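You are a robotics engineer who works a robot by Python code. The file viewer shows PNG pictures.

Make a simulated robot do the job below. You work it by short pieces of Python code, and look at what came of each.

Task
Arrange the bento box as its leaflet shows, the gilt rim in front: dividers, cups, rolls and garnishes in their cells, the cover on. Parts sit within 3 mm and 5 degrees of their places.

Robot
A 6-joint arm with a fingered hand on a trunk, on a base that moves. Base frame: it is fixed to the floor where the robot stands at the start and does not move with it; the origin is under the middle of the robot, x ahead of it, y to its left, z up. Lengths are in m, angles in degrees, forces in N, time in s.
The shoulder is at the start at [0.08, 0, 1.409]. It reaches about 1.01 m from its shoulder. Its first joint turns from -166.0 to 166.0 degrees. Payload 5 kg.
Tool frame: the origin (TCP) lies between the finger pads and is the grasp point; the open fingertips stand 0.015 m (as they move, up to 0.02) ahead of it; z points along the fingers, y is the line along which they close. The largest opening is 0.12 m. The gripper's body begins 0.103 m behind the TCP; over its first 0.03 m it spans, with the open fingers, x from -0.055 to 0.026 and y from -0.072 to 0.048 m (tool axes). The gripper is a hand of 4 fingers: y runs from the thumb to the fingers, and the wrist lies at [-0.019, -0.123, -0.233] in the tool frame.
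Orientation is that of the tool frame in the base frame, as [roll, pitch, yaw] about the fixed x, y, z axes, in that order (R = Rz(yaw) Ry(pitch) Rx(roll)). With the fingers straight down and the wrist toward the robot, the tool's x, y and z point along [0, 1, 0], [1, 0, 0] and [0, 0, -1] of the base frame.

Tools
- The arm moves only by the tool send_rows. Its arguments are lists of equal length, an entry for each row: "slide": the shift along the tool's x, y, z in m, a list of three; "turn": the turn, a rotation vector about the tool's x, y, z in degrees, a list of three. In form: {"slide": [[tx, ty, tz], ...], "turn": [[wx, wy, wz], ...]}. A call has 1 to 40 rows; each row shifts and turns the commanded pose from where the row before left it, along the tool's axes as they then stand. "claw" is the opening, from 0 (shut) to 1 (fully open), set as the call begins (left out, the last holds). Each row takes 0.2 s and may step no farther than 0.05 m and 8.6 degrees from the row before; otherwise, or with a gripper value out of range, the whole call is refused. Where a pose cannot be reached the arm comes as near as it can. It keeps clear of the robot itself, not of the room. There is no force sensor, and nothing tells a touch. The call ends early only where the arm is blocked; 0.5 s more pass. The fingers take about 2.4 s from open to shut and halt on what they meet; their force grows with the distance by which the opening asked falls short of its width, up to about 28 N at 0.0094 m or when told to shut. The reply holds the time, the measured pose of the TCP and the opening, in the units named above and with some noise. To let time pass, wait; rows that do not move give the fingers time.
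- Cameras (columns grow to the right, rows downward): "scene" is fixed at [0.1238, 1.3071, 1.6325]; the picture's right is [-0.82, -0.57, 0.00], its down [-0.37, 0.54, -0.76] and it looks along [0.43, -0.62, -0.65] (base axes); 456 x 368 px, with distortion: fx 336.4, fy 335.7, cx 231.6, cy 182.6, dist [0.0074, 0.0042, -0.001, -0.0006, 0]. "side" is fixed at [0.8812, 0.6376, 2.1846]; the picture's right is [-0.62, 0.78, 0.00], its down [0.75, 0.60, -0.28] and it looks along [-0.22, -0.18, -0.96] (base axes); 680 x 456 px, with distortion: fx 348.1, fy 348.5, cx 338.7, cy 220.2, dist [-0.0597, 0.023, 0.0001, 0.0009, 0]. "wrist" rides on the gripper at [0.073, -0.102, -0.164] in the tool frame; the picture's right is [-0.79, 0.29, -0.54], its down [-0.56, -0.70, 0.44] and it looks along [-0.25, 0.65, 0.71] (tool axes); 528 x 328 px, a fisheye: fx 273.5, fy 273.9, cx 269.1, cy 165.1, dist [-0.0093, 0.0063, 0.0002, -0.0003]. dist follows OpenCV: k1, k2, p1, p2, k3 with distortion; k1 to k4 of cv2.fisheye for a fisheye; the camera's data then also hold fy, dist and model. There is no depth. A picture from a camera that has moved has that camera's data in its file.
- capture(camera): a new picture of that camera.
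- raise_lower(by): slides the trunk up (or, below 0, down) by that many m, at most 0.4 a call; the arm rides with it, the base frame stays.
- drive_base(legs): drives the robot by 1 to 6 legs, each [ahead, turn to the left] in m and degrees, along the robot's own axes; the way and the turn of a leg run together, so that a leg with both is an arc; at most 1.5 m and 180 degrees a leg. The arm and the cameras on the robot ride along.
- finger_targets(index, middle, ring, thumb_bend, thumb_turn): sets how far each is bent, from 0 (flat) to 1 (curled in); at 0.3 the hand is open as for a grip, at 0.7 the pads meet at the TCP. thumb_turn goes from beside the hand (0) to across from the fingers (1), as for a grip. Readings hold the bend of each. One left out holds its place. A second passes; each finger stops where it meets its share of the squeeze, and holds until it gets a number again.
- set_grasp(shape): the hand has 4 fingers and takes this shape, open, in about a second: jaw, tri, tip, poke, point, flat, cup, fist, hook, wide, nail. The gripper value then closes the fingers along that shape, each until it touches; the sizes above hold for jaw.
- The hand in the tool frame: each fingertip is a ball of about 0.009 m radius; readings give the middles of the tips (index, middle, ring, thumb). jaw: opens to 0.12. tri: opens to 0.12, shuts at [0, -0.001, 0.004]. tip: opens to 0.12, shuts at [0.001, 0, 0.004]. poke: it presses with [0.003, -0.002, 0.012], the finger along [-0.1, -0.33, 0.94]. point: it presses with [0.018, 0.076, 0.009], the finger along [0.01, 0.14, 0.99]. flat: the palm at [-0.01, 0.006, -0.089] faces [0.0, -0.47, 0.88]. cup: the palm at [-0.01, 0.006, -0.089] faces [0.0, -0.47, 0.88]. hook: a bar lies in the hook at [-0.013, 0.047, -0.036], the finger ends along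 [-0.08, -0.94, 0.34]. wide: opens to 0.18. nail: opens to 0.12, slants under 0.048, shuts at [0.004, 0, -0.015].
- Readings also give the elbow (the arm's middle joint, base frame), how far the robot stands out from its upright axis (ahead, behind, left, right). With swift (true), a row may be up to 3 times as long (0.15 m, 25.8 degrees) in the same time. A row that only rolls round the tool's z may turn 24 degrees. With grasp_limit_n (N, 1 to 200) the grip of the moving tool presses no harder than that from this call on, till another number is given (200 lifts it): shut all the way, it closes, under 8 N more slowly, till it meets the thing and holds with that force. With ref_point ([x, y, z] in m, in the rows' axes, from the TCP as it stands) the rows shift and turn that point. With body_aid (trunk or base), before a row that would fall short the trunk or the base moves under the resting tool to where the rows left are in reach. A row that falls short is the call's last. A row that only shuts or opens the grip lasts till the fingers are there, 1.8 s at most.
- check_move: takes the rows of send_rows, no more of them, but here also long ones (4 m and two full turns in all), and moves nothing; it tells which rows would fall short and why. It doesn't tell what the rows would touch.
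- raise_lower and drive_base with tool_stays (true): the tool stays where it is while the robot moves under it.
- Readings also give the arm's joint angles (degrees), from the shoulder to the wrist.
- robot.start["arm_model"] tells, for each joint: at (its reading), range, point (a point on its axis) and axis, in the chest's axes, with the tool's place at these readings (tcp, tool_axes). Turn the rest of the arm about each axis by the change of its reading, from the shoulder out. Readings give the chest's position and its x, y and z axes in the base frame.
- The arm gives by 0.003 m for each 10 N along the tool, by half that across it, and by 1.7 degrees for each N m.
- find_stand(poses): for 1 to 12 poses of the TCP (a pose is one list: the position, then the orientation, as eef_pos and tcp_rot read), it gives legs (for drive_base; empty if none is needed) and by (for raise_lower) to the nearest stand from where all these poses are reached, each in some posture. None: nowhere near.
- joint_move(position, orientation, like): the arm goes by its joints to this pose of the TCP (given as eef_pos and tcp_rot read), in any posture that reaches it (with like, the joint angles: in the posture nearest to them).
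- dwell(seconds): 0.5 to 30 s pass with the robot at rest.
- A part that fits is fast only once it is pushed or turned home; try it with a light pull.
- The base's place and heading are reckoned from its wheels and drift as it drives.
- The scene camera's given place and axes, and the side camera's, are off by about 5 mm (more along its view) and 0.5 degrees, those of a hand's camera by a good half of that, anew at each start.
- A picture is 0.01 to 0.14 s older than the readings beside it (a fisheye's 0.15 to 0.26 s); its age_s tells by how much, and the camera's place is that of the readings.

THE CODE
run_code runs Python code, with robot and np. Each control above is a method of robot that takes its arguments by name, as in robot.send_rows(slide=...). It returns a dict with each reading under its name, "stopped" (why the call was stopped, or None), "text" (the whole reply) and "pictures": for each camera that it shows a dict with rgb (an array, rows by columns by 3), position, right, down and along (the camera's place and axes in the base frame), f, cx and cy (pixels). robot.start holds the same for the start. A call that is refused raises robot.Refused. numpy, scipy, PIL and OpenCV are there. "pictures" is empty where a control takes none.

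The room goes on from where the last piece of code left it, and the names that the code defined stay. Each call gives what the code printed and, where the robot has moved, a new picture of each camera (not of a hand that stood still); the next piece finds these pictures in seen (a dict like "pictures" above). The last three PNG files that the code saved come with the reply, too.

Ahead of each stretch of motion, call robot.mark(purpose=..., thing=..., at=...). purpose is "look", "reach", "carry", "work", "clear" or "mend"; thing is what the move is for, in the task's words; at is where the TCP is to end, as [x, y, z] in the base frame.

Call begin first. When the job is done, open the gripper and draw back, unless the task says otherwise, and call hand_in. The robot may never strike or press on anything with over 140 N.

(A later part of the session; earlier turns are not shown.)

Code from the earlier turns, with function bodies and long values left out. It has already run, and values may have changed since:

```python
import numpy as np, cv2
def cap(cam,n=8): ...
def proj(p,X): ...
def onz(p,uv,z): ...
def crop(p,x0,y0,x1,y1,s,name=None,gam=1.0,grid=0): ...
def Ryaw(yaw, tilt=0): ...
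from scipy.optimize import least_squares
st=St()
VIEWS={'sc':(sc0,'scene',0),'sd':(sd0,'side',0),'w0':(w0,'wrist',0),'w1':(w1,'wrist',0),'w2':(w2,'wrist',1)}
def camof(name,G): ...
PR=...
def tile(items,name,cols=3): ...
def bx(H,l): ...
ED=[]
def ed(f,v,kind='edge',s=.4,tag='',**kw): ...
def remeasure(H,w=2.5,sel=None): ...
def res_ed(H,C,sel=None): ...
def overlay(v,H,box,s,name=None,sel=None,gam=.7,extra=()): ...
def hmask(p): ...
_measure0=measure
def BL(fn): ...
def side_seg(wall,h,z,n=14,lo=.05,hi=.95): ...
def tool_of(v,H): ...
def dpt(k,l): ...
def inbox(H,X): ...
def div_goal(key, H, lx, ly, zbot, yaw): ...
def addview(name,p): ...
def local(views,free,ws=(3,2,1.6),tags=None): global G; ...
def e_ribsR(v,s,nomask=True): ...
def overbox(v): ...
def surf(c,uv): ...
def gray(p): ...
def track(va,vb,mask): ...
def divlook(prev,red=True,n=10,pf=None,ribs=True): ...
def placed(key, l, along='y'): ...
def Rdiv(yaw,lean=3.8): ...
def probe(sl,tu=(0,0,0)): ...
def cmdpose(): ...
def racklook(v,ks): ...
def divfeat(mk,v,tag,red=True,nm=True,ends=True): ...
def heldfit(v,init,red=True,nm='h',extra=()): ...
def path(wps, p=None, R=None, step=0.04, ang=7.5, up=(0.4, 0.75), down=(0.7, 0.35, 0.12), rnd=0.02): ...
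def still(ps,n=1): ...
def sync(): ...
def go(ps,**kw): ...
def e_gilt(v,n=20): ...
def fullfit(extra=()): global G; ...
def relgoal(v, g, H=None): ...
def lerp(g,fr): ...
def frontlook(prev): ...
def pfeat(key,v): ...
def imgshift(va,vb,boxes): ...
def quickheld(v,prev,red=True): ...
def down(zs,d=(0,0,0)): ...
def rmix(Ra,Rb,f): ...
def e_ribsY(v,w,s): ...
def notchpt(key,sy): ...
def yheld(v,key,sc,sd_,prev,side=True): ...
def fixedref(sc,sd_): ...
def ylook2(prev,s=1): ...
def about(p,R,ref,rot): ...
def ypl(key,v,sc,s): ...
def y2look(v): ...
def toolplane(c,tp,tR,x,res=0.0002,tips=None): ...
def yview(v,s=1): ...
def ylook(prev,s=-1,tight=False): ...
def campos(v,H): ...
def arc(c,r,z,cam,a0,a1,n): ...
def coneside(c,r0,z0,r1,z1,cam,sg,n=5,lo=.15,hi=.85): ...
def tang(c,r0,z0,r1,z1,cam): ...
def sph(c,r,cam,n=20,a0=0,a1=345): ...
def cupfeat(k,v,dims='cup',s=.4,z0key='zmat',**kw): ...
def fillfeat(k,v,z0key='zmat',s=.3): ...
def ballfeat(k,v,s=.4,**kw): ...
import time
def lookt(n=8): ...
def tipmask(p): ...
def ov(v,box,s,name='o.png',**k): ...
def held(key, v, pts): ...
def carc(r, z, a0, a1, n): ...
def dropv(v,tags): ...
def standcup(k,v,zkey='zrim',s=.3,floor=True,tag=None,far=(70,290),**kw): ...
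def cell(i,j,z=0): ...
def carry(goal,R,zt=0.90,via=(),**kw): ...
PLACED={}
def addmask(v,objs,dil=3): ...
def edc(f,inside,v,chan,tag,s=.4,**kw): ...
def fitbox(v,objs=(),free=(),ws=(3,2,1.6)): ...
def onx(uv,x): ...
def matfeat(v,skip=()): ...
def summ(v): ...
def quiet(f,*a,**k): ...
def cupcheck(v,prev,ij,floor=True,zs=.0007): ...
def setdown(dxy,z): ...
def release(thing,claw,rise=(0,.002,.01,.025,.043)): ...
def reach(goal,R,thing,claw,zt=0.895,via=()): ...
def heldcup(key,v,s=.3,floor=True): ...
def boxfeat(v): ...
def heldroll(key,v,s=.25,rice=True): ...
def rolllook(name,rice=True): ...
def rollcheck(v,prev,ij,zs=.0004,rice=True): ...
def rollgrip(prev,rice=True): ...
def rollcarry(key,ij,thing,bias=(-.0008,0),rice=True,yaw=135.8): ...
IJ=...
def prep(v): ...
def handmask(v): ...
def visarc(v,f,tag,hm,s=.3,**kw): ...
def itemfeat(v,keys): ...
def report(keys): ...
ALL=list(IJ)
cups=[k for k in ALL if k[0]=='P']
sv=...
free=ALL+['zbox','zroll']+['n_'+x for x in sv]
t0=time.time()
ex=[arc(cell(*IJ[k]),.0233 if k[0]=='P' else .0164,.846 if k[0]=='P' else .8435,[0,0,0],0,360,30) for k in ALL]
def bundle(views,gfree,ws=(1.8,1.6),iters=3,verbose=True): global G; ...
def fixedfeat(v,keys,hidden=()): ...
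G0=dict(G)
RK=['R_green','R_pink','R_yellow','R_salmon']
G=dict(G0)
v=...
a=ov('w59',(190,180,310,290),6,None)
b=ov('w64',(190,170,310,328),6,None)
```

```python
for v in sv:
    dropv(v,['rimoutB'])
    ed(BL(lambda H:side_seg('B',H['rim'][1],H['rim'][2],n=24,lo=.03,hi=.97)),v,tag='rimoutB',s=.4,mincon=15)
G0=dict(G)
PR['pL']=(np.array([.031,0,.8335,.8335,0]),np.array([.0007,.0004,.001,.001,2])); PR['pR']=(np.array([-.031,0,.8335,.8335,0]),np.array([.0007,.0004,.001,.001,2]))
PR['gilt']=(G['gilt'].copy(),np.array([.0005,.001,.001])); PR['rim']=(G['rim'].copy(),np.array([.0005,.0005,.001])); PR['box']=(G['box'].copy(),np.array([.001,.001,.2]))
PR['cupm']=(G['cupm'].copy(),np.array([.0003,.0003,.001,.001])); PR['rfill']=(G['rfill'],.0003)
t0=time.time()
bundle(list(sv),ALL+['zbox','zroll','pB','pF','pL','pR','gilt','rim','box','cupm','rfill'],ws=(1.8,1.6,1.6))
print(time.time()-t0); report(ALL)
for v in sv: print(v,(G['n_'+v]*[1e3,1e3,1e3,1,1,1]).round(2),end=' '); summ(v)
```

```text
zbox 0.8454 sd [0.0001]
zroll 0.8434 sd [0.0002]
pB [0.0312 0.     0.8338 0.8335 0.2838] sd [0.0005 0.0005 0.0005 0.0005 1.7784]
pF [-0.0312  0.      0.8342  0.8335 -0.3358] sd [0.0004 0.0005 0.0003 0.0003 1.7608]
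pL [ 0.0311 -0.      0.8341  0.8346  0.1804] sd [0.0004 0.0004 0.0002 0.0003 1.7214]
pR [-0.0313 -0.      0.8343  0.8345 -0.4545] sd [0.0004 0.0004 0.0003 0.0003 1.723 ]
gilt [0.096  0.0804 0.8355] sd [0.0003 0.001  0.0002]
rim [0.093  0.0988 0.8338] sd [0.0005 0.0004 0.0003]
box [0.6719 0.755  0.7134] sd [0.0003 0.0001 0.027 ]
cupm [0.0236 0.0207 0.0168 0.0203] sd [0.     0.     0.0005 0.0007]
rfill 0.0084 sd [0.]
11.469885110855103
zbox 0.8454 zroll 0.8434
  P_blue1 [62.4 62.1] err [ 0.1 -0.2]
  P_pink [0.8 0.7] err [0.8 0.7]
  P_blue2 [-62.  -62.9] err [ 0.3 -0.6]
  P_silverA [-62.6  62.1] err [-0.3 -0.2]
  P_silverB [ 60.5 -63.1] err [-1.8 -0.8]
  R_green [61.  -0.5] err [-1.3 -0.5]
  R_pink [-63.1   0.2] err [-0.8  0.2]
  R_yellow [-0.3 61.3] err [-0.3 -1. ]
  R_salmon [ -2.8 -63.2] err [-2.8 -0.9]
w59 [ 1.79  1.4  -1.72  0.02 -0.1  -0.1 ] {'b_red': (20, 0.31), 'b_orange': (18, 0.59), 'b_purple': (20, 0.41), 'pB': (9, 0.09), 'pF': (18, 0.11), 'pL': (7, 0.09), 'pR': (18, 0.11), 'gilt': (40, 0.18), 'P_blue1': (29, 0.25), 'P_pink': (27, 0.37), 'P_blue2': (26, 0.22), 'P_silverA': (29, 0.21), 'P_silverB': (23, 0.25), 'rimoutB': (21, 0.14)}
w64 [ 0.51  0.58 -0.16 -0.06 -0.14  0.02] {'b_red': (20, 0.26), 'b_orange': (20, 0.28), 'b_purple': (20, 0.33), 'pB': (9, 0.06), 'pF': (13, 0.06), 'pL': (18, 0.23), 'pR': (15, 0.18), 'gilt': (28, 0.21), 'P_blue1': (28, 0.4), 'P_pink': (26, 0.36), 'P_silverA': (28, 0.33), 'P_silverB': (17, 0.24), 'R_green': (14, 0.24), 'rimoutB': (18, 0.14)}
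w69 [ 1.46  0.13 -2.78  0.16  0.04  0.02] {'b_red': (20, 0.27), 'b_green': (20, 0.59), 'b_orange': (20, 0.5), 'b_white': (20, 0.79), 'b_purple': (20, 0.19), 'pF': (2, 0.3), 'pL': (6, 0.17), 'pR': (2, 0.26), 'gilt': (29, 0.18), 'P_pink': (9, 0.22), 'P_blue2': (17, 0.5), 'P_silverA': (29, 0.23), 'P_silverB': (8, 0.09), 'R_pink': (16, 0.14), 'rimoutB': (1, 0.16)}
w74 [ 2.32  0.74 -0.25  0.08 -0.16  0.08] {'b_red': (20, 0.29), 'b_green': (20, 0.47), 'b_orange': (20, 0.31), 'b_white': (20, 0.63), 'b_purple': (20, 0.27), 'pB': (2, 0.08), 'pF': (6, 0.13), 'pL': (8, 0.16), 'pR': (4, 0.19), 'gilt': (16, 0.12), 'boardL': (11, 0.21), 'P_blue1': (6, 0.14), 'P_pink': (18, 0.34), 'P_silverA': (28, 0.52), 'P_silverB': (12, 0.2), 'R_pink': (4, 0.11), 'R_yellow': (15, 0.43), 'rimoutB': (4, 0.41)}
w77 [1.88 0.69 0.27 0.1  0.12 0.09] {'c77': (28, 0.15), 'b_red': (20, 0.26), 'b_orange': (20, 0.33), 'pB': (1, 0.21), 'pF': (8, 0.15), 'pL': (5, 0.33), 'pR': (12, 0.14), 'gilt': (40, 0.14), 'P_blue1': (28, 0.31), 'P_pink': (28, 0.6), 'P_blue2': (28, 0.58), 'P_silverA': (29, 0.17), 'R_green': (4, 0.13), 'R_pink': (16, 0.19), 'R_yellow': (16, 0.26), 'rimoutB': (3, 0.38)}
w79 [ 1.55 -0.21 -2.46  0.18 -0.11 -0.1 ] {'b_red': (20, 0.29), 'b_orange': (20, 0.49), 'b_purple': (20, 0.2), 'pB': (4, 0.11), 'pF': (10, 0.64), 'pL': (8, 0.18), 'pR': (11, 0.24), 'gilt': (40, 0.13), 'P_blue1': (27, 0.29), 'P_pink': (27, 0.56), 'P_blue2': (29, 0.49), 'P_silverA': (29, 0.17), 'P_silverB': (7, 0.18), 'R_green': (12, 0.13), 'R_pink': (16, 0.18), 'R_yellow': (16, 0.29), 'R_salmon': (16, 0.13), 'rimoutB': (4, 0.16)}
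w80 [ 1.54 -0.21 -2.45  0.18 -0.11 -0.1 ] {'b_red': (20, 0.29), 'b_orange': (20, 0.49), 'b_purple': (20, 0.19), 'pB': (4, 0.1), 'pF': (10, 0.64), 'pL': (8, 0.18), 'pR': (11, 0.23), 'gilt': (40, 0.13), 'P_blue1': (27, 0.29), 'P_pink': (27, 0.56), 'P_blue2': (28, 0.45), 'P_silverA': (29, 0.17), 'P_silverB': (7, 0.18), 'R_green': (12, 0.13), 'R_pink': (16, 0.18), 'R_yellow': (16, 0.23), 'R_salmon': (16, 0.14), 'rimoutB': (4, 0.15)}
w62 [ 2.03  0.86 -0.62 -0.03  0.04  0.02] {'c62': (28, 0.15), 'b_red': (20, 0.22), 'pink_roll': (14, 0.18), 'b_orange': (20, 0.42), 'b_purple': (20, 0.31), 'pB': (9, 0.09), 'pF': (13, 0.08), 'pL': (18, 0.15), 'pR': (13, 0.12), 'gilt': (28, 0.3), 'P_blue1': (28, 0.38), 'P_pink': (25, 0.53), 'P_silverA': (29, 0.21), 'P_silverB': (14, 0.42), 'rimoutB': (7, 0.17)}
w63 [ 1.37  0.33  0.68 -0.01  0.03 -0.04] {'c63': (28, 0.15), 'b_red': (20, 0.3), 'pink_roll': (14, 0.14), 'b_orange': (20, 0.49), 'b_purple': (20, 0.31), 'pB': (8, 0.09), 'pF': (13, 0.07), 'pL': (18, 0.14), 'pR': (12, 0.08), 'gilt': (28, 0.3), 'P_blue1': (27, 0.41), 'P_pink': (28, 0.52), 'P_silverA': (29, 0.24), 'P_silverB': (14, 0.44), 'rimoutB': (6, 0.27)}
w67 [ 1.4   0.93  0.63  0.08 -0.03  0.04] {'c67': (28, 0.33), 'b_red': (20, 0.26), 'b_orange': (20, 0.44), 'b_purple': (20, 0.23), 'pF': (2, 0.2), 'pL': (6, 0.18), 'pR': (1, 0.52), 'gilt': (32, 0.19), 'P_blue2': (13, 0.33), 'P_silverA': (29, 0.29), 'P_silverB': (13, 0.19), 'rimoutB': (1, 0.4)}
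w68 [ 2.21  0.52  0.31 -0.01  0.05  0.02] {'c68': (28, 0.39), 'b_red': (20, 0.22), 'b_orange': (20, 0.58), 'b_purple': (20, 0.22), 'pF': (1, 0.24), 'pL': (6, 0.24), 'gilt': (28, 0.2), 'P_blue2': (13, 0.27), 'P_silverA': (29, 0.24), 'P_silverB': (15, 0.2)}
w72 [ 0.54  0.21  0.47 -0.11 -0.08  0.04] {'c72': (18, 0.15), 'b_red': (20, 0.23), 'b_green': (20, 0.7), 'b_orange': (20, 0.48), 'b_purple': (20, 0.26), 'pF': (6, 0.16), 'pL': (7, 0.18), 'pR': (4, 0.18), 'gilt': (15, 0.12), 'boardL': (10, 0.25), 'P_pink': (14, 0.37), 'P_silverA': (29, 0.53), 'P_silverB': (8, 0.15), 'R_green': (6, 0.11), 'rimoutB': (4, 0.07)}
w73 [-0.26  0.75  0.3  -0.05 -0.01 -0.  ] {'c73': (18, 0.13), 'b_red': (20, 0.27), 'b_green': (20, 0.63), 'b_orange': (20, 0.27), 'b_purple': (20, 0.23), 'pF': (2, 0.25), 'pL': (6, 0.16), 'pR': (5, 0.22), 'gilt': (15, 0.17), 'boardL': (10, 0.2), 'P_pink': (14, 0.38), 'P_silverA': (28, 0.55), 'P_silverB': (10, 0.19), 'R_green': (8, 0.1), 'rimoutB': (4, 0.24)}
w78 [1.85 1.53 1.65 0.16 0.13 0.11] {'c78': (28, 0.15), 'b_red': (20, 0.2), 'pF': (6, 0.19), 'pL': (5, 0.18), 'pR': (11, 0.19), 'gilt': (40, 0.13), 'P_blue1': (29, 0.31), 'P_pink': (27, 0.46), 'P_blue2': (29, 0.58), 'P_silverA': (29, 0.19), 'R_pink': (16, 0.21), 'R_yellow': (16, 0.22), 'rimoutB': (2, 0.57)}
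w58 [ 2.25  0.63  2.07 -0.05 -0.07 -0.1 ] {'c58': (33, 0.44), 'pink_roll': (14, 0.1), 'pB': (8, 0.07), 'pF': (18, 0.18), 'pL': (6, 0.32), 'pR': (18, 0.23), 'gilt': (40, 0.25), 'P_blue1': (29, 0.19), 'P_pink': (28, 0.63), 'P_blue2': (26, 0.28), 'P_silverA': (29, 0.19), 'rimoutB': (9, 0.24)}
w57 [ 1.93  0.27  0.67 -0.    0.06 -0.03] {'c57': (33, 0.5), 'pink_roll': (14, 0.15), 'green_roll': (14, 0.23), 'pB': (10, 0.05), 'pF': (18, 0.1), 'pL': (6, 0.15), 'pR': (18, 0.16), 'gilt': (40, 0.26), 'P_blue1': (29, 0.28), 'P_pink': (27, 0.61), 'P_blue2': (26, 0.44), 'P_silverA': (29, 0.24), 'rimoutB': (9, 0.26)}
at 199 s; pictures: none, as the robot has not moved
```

```python
for v,ij in (('w57',(1,-1)),('w58',(1,-1)),('w62',(1,0)),('w63',(1,0)),('w67',(-1,0)),('w68',(-1,0)),('w72',(0,1)),('w73',(0,1)),('w77',(0,-1)),('w78',(0,-1))):
    tp,tR=tool_of(v,G); h=G['c'+v[1:]]; b=inbox(G,tp+tR@h[:3]); print(v,'err',((b[:2]-np.array(ij)*.0623)*1000).round(1),'z',b[2].round(4),'tool z',tp[2].round(4),'in hand',h.round(4))
VIEWS['sd80']=(cap('side',24),'side',0)
ex=[arc(G[k],.0233 if k[0]=='P' else .0164,.8454 if k[0]=='P' else .8434,[0,0,0],0,360,30) for k in ALL]
overlay('sd80',G,(358,255,440,337),14,'s.png',extra=ex)
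tile([crop(VIEWS[v][0],205,175,305,285,6,None,.55,10) for v in ('w77','w78','w63','w58')],'o.png',2)
```

```text
w57 err [ 0.8 -0.5] z 0.8528 tool z 0.8543 in hand [-0.0001  0.0011  0.0015  2.1879 -1.7162]
w58 err [-0.8 -0.4] z 0.8462 tool z 0.8478 in hand [-0.0001  0.0013  0.0016  2.1627 -1.7251]
w62 err [-0.4  0.1] z 0.8527 tool z 0.8529 in hand [ 0.0006  0.0001  0.0002 -0.6825  0.6929]
w63 err [ 0.2 -0.2] z 0.8435 tool z 0.8437 in hand [ 0.0006  0.      0.0002 -0.9307  1.0372]
w67 err [ 2.7 -1.1] z 0.8527 tool z 0.8524 in hand [ 0.0003 -0.0013 -0.0003  0.4164  0.6149]
w68 err [-0.4 -0. ] z 0.8431 tool z 0.8428 in hand [ 0.0003 -0.0013 -0.0003  0.1975  0.9198]
w72 err [0.9 0.4] z 0.8526 tool z 0.8516 in hand [-0.0006 -0.0015 -0.001  -1.9357  0.0119]
w73 err [-0.5 -0.7] z 0.8438 tool z 0.8427 in hand [-0.0005 -0.0016 -0.0012 -2.6174  0.1776]
w77 err [1.7 0.4] z 0.8499 tool z 0.8501 in hand [-0.0009 -0.0002  0.0003 -0.7641 -0.2037]
w78 err [-0.1  0.6] z 0.8444 tool z 0.8447 in hand [-0.0009 -0.0001  0.0003 -1.052  -0.2029]
at 199 s; pictures: s.png, o.png
```

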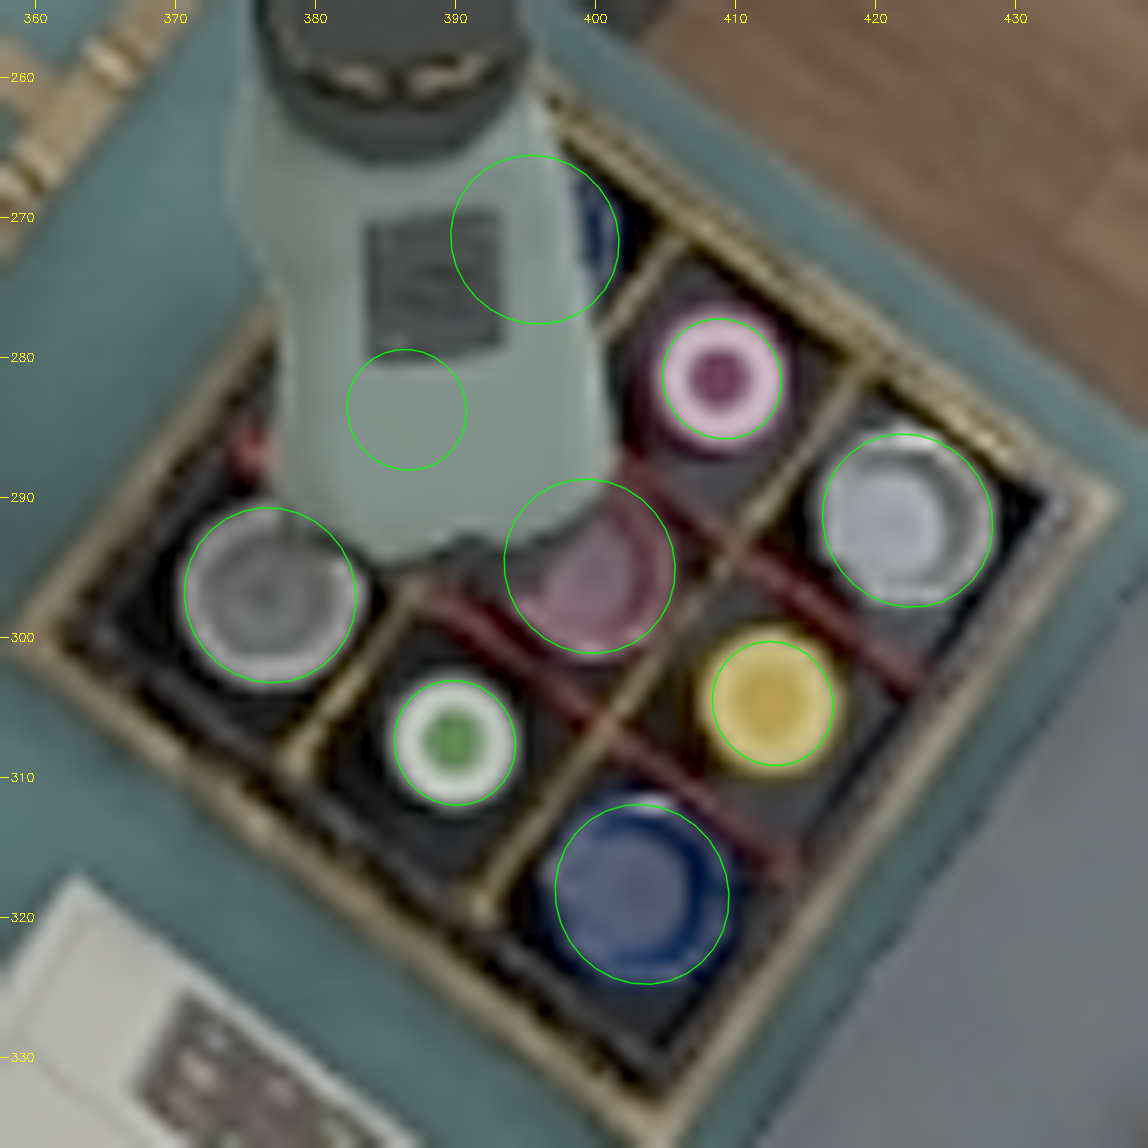

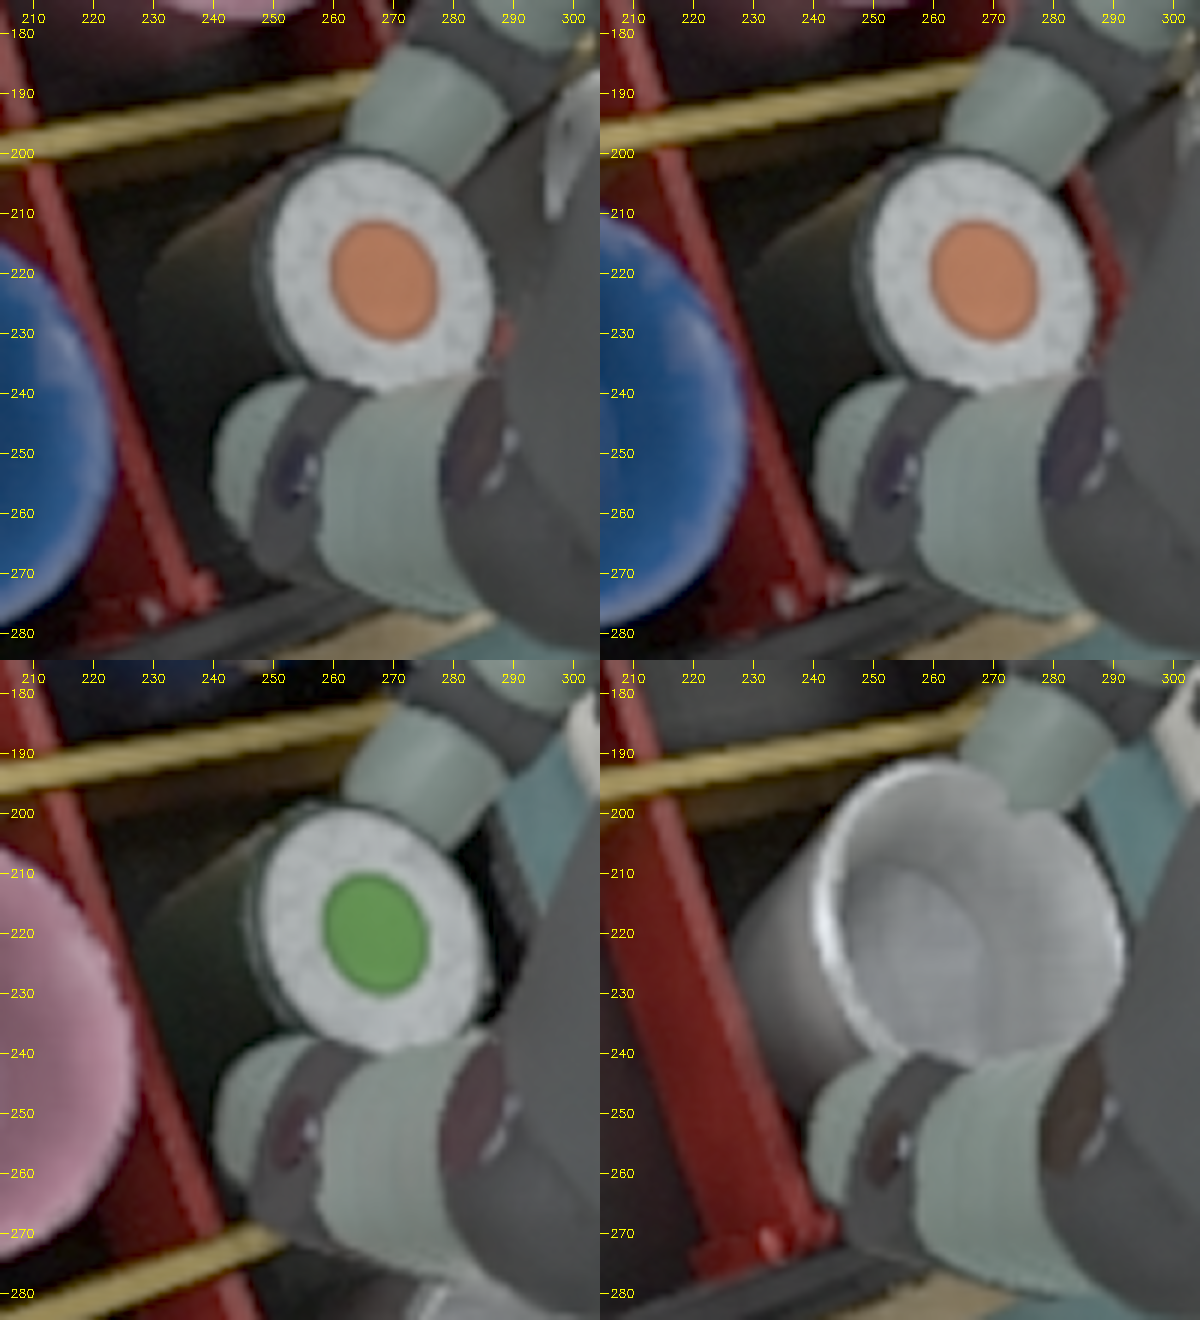

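```python
def sidefit(v,keys,skip={}):
    c=camof(v,G); cam=c['position']; out={}
    for k in keys:
        z=G['zbox'] if k[0]=='P' else G['zroll']; r0=.0236 if k[0]=='P' else (.0188 if k in('R_yellow',) else (.0084 if k=='R_pink' else .0166))
        x=np.r_[G[k],r0]; an=np.radians(np.arange(0,360,10))
        for it in range(4):
            f=lambda x:np.c_[x[0]+x[2]*np.cos(an),x[1]+x[2]*np.sin(an),np.full(len(an),z)]
            m,n,ok=_measure0(c,f(x),w=1.1,mincon=10)
            if k in skip: ok&=~skip[k](proj(c,f(x)))
            x=least_squares(lambda x:((proj(c,f(x))-m)*n).sum(1)[ok]/.15,x,loss='soft_l1',x_scale=.001).x
        res=((proj(c,f(x))-m)*n).sum(1)[ok]
        b=inbox(G,np.r_[x[:2],0])[:2]; out[k]=b
        print(k,'n',ok.sum(),'rms',res.std().round(2),'r',x[2].round(4),'err',((b-np.array(IJ[k])*.0623)*1000).round(1),'minus wrist',((x[:2]-G[k])*1000).round(1))
    return out
o=sidefit('sd80',['P_silverB','R_green','R_yellow','R_pink','P_silverA'],{'P_silverB':lambda u:(u[:,0]>376.5)&(u[:,1]<295.5)})
c=camof('sd80',G); img=c['f32']
def blob(k,ch,rad=3.2):
    u=proj(c,np.r_[G[k],G['zroll']])[0]; yy,xx=np.mgrid[:img.shape[0],:img.shape[1]]
    for it in range(5):
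        w=np.clip(rad+.5-np.hypot(xx-u[0],yy-u[1]),0,1); a=img@np.array(ch); ring=(w>0)&(w<1); a=np.clip(a-np.median(a[ring]),0,None)*w
        u=np.array([(a*xx).sum(),(a*yy).sum()])/a.sum()
    X=onz(c,u,G['zroll'])[0]; print(k,'filling minus wrist',((X[:2]-G[k])*1000).round(1))
blob('R_green',[-1,1,-1]); blob('R_pink',[0,-1,0]); blob('R_yellow',[0,-.3,-1])
```

```text
P_silverB n 29 rms 0.13 r 0.0243 err [-1.8 -0.7] minus wrist [-0.   0.1]
R_green n 36 rms 0.04 r 0.0164 err [-1.3 -0.6] minus wrist [-0.  -0.1]
R_yellow n 36 rms 0.1 r 0.0182 err [-0.3 -1.4] minus wrist [ 0.  -0.5]
R_pink n 36 rms 0.05 r 0.0085 err [-0.2 -0.1] minus wrist [ 0.6 -0.2]
P_silverA n 34 rms 0.14 r 0.0241 err [-0.9 -0.5] minus wrist [-0.6 -0.4]
R_green filling minus wrist [-0.2 -0.1]
R_pink filling minus wrist [ 0.6 -0.2]
R_yellow filling minus wrist [ 0.3 -0.9]
at 199 s; pictures: none, as the robot has not moved
```

```python
R=Ryaw(138.5); tp,tR=tool_of('w80',G); print(tp,st.p)
want=np.r_[G['R_salmon'],0]-R@np.array([.0003,-.0005,0]); want[2]=0.8447
print('want',want, 'typical true-cmd at this cell',tool_of('w78',G)[0]-VIEWS['w78'][0]['cmd'][0],tool_of('w77',G)[0]-VIEWS['w77'][0]['cmd'][0],tp-st.p)
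g=(want-np.array([.0019,.0003,-.0013]),R)
robot.mark(purpose='mend',thing='salmon roll',at=[float(x) for x in g[0]])
ps=[(st.p+(g[0]-st.p)*np.array([a,a,b]),rmix(st.R,R,a)) for a,b in ((.4,.15),(.8,.42),(1,.68),(1,.86),(1,.96),(1,1))]
go(still(ps))
def boxlook(keys,heldprev=None,kind='roll',n=8,rice=True):
    v=lookt(n); PR['n_'+v]=(np.zeros(6),np.array([.002]*3+[.12]*3)); G['n_'+v]=np.array([.0016,.0005,0,0,0,0])
    addmask(v,list(PLACED.values())); matfeat(v); boxfeat(v)
    ed(BL(lambda H:side_seg('B',H['rim'][1],H['rim'][2],n=24,lo=.03,hi=.97)),v,tag='rimoutB',s=.4,mincon=15)
    quiet(local,[v],['n_'+v],ws=(3.5,2.5,2))
    itemfeat(v,keys); quiet(local,[v],['n_'+v],ws=(2,1.6)); summ(v); print('tool',tool_of(v,G)[0],'minus cmd',((tool_of(v,G)[0]-st.p)*1000).round(1))
    return v
OTH=[k for k in ALL if k!='R_salmon']
v=boxlook(OTH); tp,tR=tool_of(v,G); h=(np.r_[G['R_salmon'],G['zroll']]-tp)@tR; print('expected in hand',h)
key='c'+v[1:]; G[key]=np.r_[h,0,0]; PR[key]=(G[key].copy(),np.array([.004,.004,.0004,.3,.3])); heldroll(key,v)
local([v],[key],tags=[key]); b=inbox(G,tp+tR@G[key][:3]); print('roll in box',b); ov(v,(200,160,330,290),6,'o1.png')
```

```text
[0.6729 0.6926 0.8864] [0.6703 0.693  0.8888]
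want [0.6704 0.6919 0.8447] typical true-cmd at this cell [ 0.0016  0.001  -0.0011] [ 0.0025  0.0003 -0.0029] [ 0.0026 -0.0004 -0.0024]
stopped: None {'time': 200.8, 'eef_pos': [0.6684, 0.691, 0.8484], 'tcp_rot': [-179.8, 0.1, 138.5], 'finger_gap': 0.043, 'fingertips': [[0.0008, 0.0299, 0.005], [-0.013, -0.0047, -0.0554], [-0.0323, -0.008, -0.0651], [0.0005, -0.0317, 0.003]], 'joint angles': [-74.8, 3.3, 0.0, 128.5, 6.0, -95.4, -7.6], 'chest position': [0.2695, 0.4237, 1.2873]}
  cmd [0.6685 0.6916 0.846 ] err mm [-0.1 -0.6  2.4] deg [-0.22  0.06 -0.  ]
w81 cam-derived tool [0.6683 0.6923 0.8459] minus cmd mm [-0.1  0.7 -0.1] deg [-0.23  0.13  0.12]
{'b_red': (20, 0.26), 'pB': (1, 0.01), 'pF': (7, 0.63), 'pL': (5, 0.21), 'pR': (9, 0.24), 'gilt': (40, 0.14), 'rimoutB': (3, 0.29), 'P_blue1': (28, 0.51), 'P_pink': (27, 0.33), 'P_blue2': (27, 0.63), 'P_silverA': (29, 0.21), 'R_pink': (16, 0.16), 'R_yellow': (16, 0.25)}
tool [0.6702 0.6921 0.8462] minus cmd [1.8 0.4 0.2]
expected in hand [ 0.0001 -0.0005  0.0028]
resid [('c81', 18, 0.05), ('c81', 10, 0.13)]
c81 [-0.0004 -0.0004  0.0031  0.0157  0.013 ] sd [0.0002 0.0002 0.0004 0.2814 0.2823]
roll in box [-0.0024 -0.0635  0.8431]
at 201 s; pictures: scene, wrist, side, o1.png
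```

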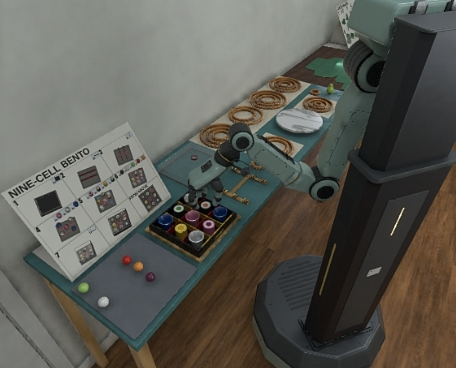

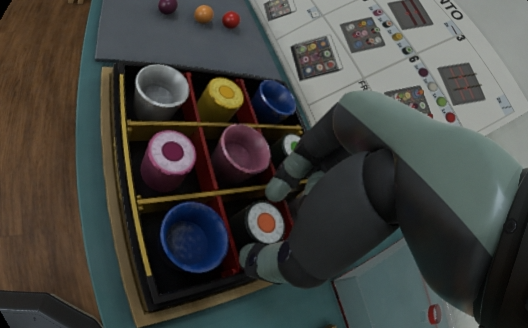

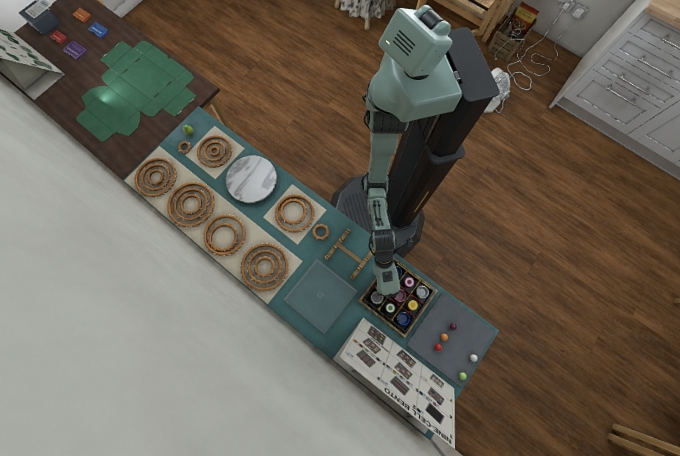

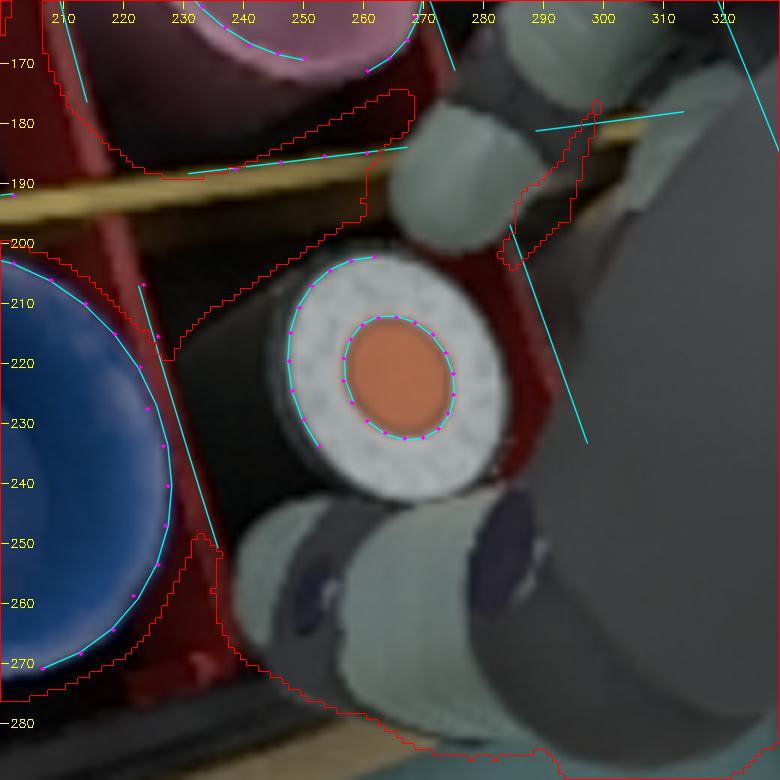

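```python
g=(st.p+[0,0,-.0012],st.R)
r=go([g,g],claw=0,grasp_limit_n=5)
v=boxlook(OTH); tp,tR=tool_of(v,G); h=(np.r_[G['R_salmon'],G['zroll']]-tp)@tR; print('expected in hand',h)
key='c'+v[1:]; G[key]=np.r_[h,0,0]; PR[key]=(G[key].copy(),np.array([.004,.004,.0004,.5,.5])); heldroll(key,v)
local([v],[key],tags=[key]); b=inbox(G,tp+tR@G[key][:3]); print('roll in box',b); ov(v,(200,160,330,290),6,'o1.png',gam=.55)
```

```text
stopped: None {'time': 201.7, 'eef_pos': [0.6682, 0.6911, 0.8488], 'tcp_rot': [-179.6, 0.1, 138.5], 'finger_gap': 0.0289, 'fingertips': [[0.0011, 0.0235, 0.0058], [-0.013, -0.0047, -0.0554], [-0.0323, -0.008, -0.0651], [-0.0003, -0.0293, 0.0041]], 'joint angles': [-74.9, 3.4, 0.0, 128.4, 6.0, -95.6, -7.6], 'chest position': [0.2693, 0.4235, 1.2873]}
  cmd [0.6685 0.6916 0.8448] err mm [-0.3 -0.5  4. ] deg [-0.37  0.19 -0.  ]
w82 cam-derived tool [0.6681 0.6932 0.8464] minus cmd mm [-0.3  1.6  1.6] deg [-0.26  0.2   0.15]
{'b_red': (20, 0.27), 'b_orange': (20, 0.5), 'pB': (1, 0.32), 'pF': (7, 0.6), 'pL': (7, 0.19), 'pR': (6, 0.15), 'gilt': (40, 0.13), 'rimoutB': (2, 0.08), 'P_blue1': (28, 0.45), 'P_pink': (27, 0.34), 'P_blue2': (29, 0.59), 'P_silverA': (29, 0.19), 'R_pink': (16, 0.14), 'R_yellow': (16, 0.24)}
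tool [0.6697 0.6916 0.8462] minus cmd [ 1.2 -0.   1.4]
expected in hand [-0.      0.0002  0.0028]
resid [('c82', 18, -0.06), ('c82', 10, 0.18)]
c82 [-0.0003 -0.0023  0.0029 -0.2306 -0.2252] sd [0.0002 0.0002 0.0004 0.4293 0.4331]
roll in box [-0.0043 -0.0653  0.8433]
at 202 s; pictures: scene, wrist, side, o1.png
```

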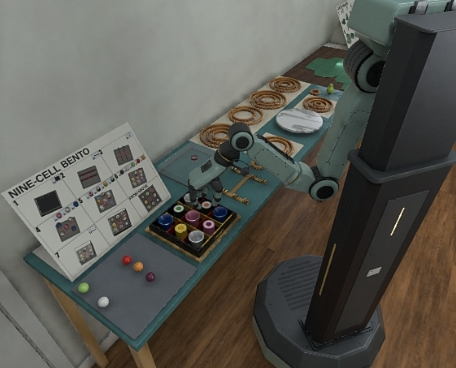

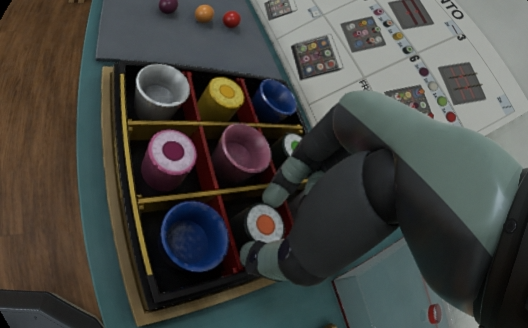

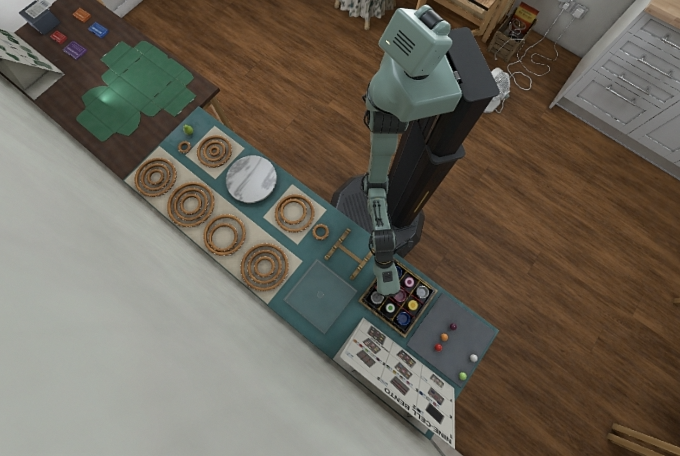

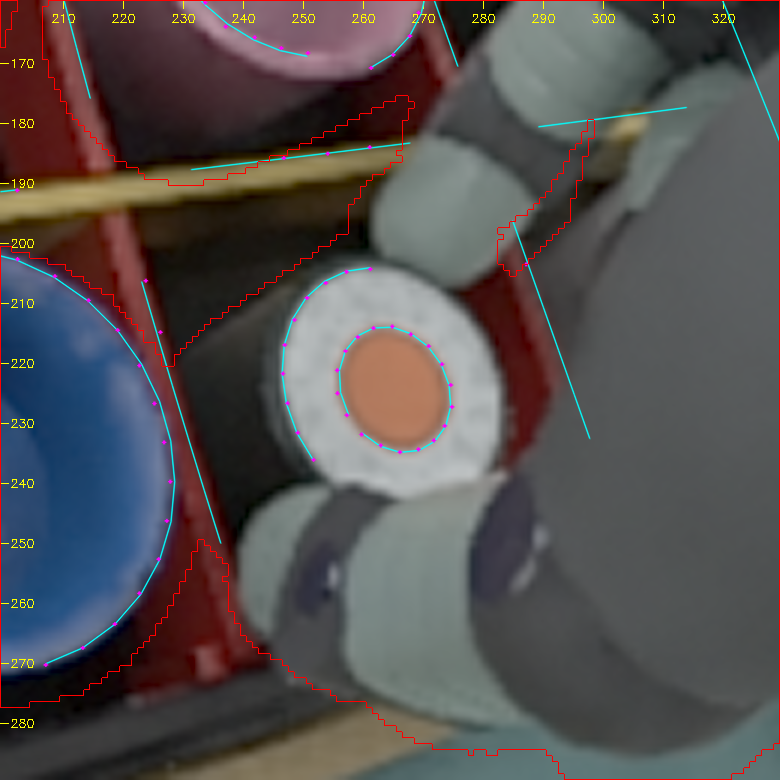

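```python
p0=st.p.copy()
ps=[(p0+d,st.R) for d in ([0,0,.003],[.0012,.001,.005],[.003,.0023,.0055],[.0036,.0028,.0055])]
robot.mark(purpose='mend',thing='salmon roll',at=[float(x) for x in p0+[.0036,.0028,.002]])
go(still(ps))
def heldlook(prev,keys,ij):
    v=boxlook(keys); tp,tR=tool_of(v,G)
    key='c'+v[1:]; G[key]=G[prev].copy(); PR[key]=(G[key].copy(),np.array([.004,.004,.0004,1,1])); heldroll(key,v)
    local([v],[key],tags=[key]); b=inbox(G,tp+tR@G[key][:3]); err=b[:2]-np.array(ij)*.0624; print('roll in box',b,'err',(err*1000).round(1)); ov(v,(200,160,330,290),6,'o1.png',gam=.55); return key,err
key,err=heldlook(key,OTH,(0,-1))
```

```text
stopped: None {'time': 202.9, 'eef_pos': [0.6727, 0.6951, 0.8505], 'tcp_rot': [-179.9, 0.1, 138.5], 'finger_gap': 0.0304, 'fingertips': [[0.0003, 0.0226, 0.0049], [-0.0116, -0.0039, -0.067], [-0.0325, -0.0057, -0.0751], [-0.0003, -0.0293, 0.0041]], 'joint angles': [-74.8, 4.0, 0.0, 128.0, 6.0, -95.6, -7.6], 'chest position': [0.2699, 0.4239, 1.2873]}
  cmd [0.6721 0.6944 0.8503] err mm [0.6 0.7 0.2] deg [-0.14 -0.01 -0.  ]
w83 cam-derived tool [0.6721 0.6944 0.8487] minus cmd mm [ 0.1  0.  -1.6] deg [-0.1  -0.    0.04]
{'b_red': (20, 0.31), 'b_orange': (20, 0.52), 'pB': (2, 0.07), 'pF': (8, 0.65), 'pL': (6, 0.18), 'pR': (10, 0.29), 'gilt': (40, 0.15), 'rimoutB': (2, 0.23), 'P_blue1': (29, 0.7), 'P_pink': (26, 0.4), 'P_blue2': (27, 0.57), 'P_silverA': (29, 0.18), 'R_pink': (16, 0.19), 'R_yellow': (16, 0.24)}
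tool [0.6733 0.6941 0.8479] minus cmd [ 1.2 -0.3 -2.4]
resid [('c83', 18, -0.01), ('c83', 10, 0.12)]
c83 [-0.0003 -0.0033  0.0031 -1.2006  0.273 ] sd [0.0002 0.0002 0.0004 0.6631 0.661 ]
roll in box [-0.0013 -0.0636  0.8448] err [-1.3 -1.2]
at 203 s; pictures: scene, wrist, side, o1.png
```

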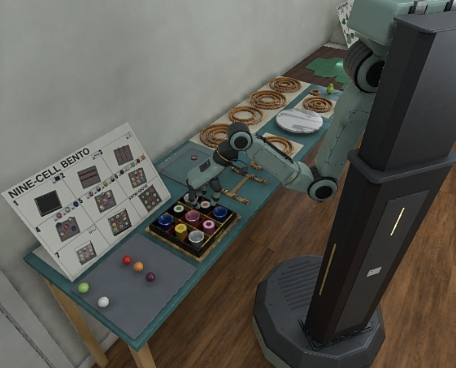

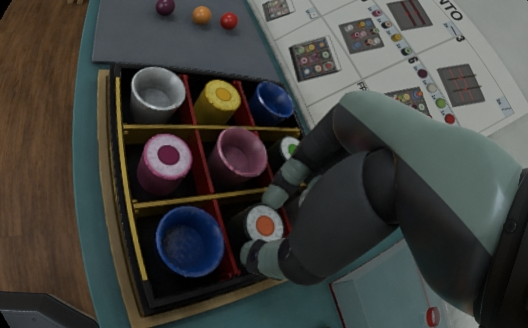

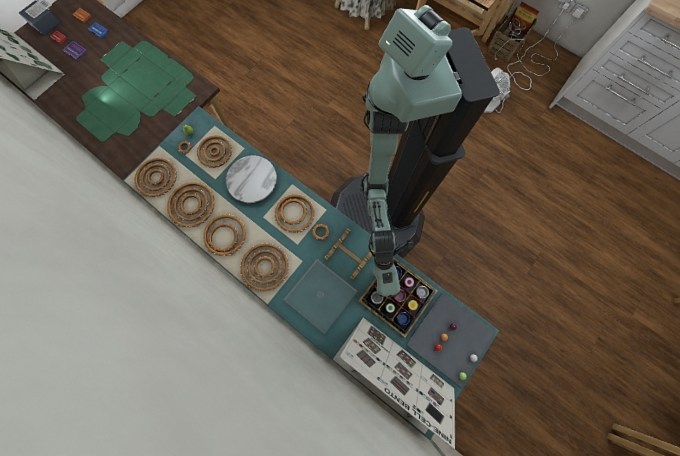

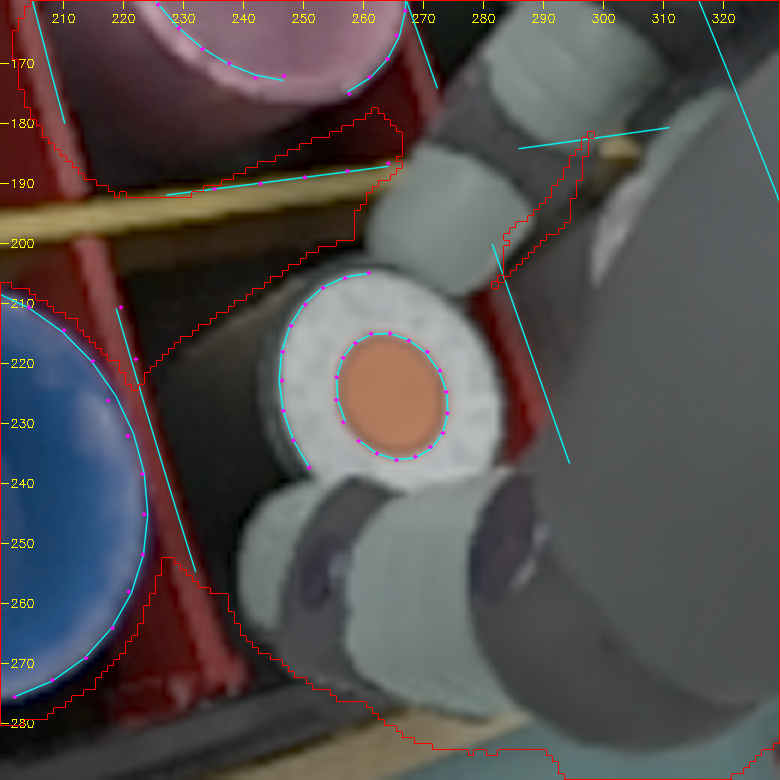

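```python
def rollsil(key,v):
    f=lambda a,z:held(key,v,carc(.0188,z,a,a,1))(G)[0]
    return [held(key,v,carc(.0182,.0345,-40,85,20))(G),np.array([f(82,.002),f(82,.033)]),held(key,v,carc(.0188,.0015,0,360,40))(G)]
its=[]
v='w83'; VIEWS[v][0]['f32']=cap('wrist',30)['f32']
for v in ('w81','w82','w83'):
    key='c'+v[1:]; H=dict(G); keep=G[key].copy(); G[key]=np.r_[keep[:3],0,0]
    c=camof(v,G); a=cv2.resize(c['f32'][190:262,216:290],None,fx=9,fy=9,interpolation=cv2.INTER_CUBIC); a=np.clip((a-3)*5,0,255).astype(np.uint8).copy(); b=a.copy()
    for X in rollsil(key,v): cv2.polylines(a,[((proj(c,X)-[216,190]+.5)*9*16).round().astype(np.int32)],False,(0,255,0),1,cv2.LINE_AA,4)
    G[key]=keep; its.append(a)
its.append(b); tile(its,'o.png',2)
```

```text
at 203 s; pictures: o.png
```

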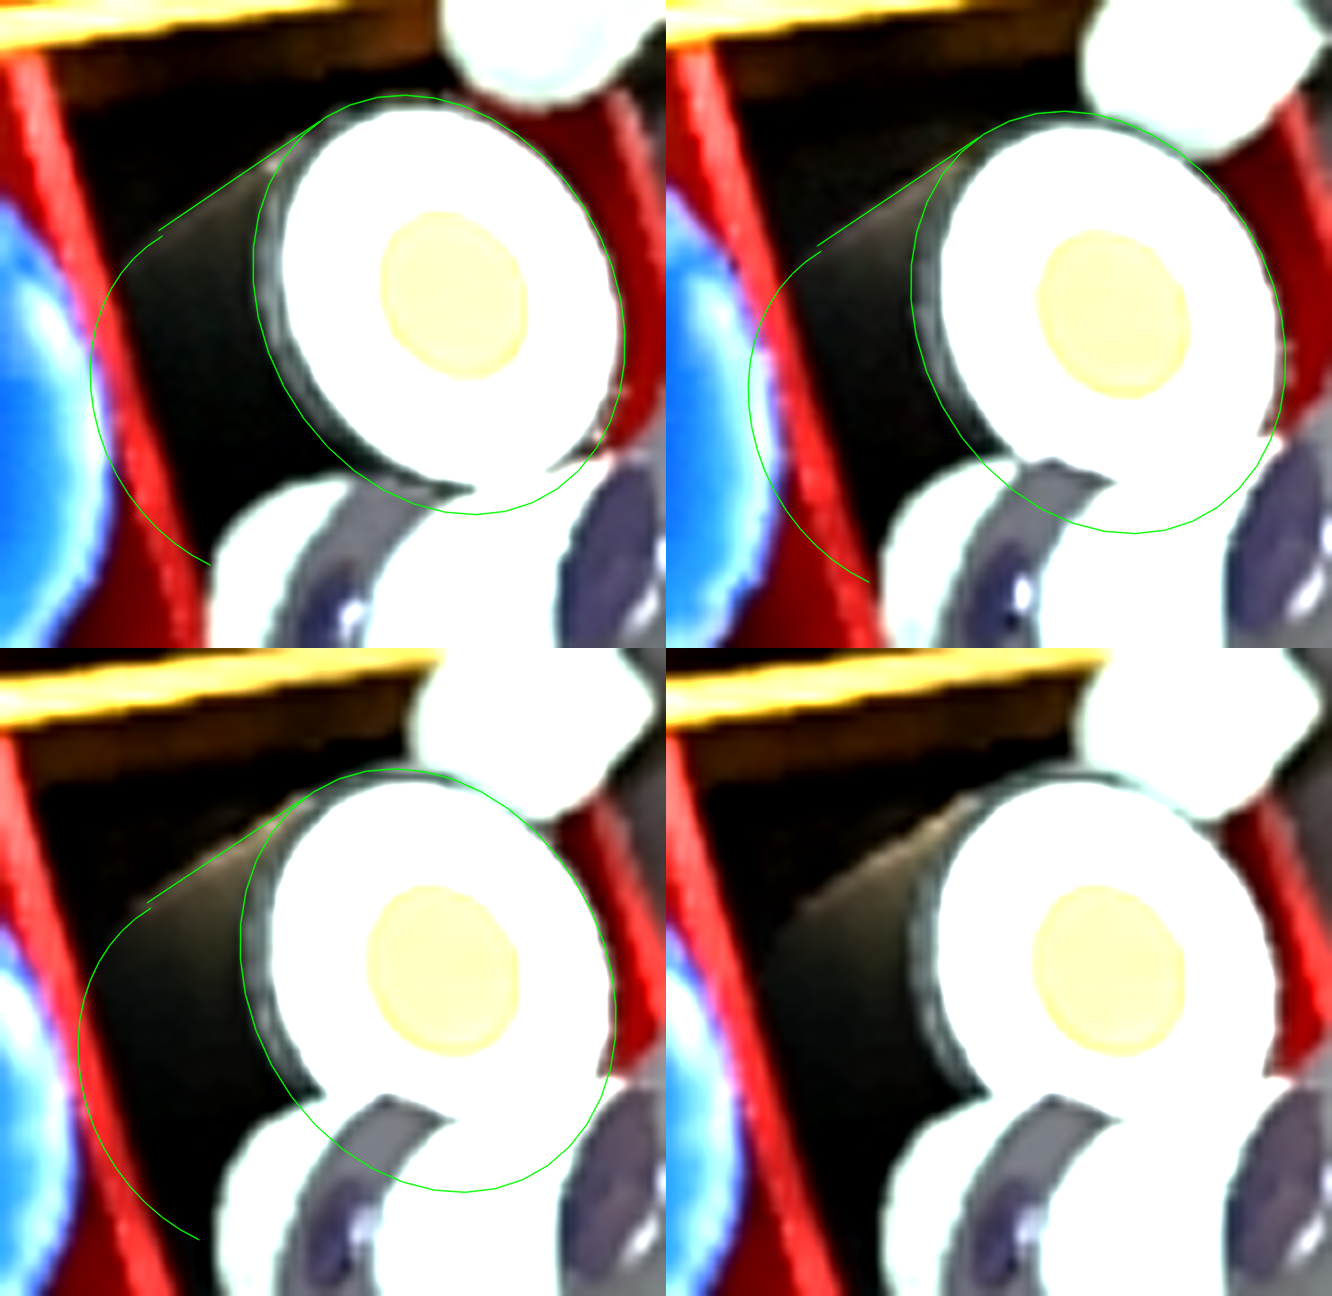

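```python
go(still([(st.p+[.0004,0,-.002],st.R)]))
key,err=heldlook(key,OTH,(0,-1))
robot.mark(purpose='clear',thing='salmon roll',at=[float(st.p[0]),float(st.p[1]),float(st.p[2]+.043)])
go(down([0,-.003,-.008,-.022,-.04]),claw=0.34)
v=boxlook(OTH); itemfeat(v,['R_salmon']); 
c=camof(v,G); G['R_salmon']=cell(0,-1)[:2].copy(); itemfeat(v,['R_salmon']); quiet(local,[v],['R_salmon'],tags=['R_salmon']); summ(v); report(['R_salmon']); ov(v,(90,80,320,310),5)
```

```text
stopped: None {'time': 203.4, 'eef_pos': [0.6717, 0.695, 0.849], 'tcp_rot': [-180.0, 0.1, 138.5], 'finger_gap': 0.0304, 'fingertips': [[0.0003, 0.0226, 0.0049], [-0.0116, -0.0039, -0.067], [-0.0325, -0.0057, -0.0751], [-0.0003, -0.0293, 0.0041]], 'joint angles': [-74.8, 3.9, 0.0, 127.9, 6.0, -95.3, -7.6], 'chest position': [0.2699, 0.4239, 1.2873]}
  cmd [0.6725 0.6944 0.8483] err mm [-0.8  0.6  0.7] deg [-0.07 -0.07 -0.  ]
w84 cam-derived tool [0.6725 0.6947 0.847 ] minus cmd mm [ 0.1  0.3 -1.3] deg [-0.22 -0.07  0.06]
{'b_red': (20, 0.32), 'b_orange': (20, 0.42), 'pF': (6, 0.64), 'pL': (5, 0.17), 'pR': (12, 0.2), 'gilt': (40, 0.16), 'rimoutB': (1, 1.48), 'P_blue1': (27, 0.59), 'P_pink': (27, 0.44), 'P_blue2': (26, 0.57), 'P_silverA': (29, 0.17), 'R_pink': (16, 0.16), 'R_yellow': (16, 0.28)}
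tool [0.674  0.6946 0.8481] minus cmd [ 1.5  0.2 -0.2]
resid [('c84', 18, -0.02), ('c84', 10, 0.12)]
c84 [-0.0004 -0.0032  0.0032 -1.7841  0.5234] sd [0.0002 0.0002 0.0004 0.667  0.6612]
roll in box [-0.0006 -0.063   0.8449] err [-0.6 -0.6]
stopped: None {'time': 205.6, 'eef_pos': [0.6709, 0.6939, 0.8884], 'tcp_rot': [-180.0, 0.1, 138.5], 'finger_gap': 0.0398, 'fingertips': [[-0.0005, 0.0299, 0.0054], [-0.0111, -0.0053, -0.0558], [-0.0329, -0.008, -0.0651], [-0.0003, -0.0308, 0.0041]], 'joint angles': [-74.7, 7.8, 0.0, 131.5, 6.2, -102.8, -6.9], 'chest position': [0.27, 0.4241, 1.2873]}
  cmd [0.6725 0.6944 0.8883] err mm [-1.6 -0.5  0.1] deg [-0.07 -0.07 -0.  ]
w85 cam-derived tool [0.6735 0.6938 0.888 ] minus cmd mm [ 1.  -0.7 -0.3] deg [-0.14 -0.13  0.12]
{'b_red': (20, 0.32), 'b_orange': (20, 0.64), 'b_purple': (20, 0.18), 'pB': (5, 0.07), 'pF': (8, 0.6), 'pL': (7, 0.15), 'pR': (9, 0.2), 'gilt': (40, 0.13), 'rimoutB': (6, 0.4), 'P_blue1': (28, 0.5), 'P_pink': (29, 0.58), 'P_blue2': (29, 0.46), 'P_silverA': (29, 0.23), 'P_silverB': (6, 0.42), 'R_green': (7, 0.15), 'R_pink': (16, 0.16), 'R_yellow': (16, 0.24)}
tool [0.6733 0.6934 0.8814] minus cmd [ 0.9 -1.  -6.9]
{'b_red': (20, 0.32), 'b_orange': (20, 0.64), 'b_purple': (20, 0.18), 'pB': (5, 0.07), 'pF': (8, 0.6), 'pL': (7, 0.15), 'pR': (9, 0.2), 'gilt': (40, 0.13), 'rimoutB': (6, 0.4), 'P_blue1': (28, 0.5), 'P_pink': (29, 0.58), 'P_blue2': (29, 0.46), 'P_silverA': (29, 0.23), 'P_silverB': (6, 0.42), 'R_green': (7, 0.15), 'R_pink': (16, 0.16), 'R_yellow': (16, 0.24), 'R_salmon': (16, 0.28)}
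zbox 0.8454 zroll 0.8434
  R_salmon [ -0.4 -62.8] err [-0.4 -0.5]
at 206 s; pictures: scene, wrist, side, o1.png, o.png
```

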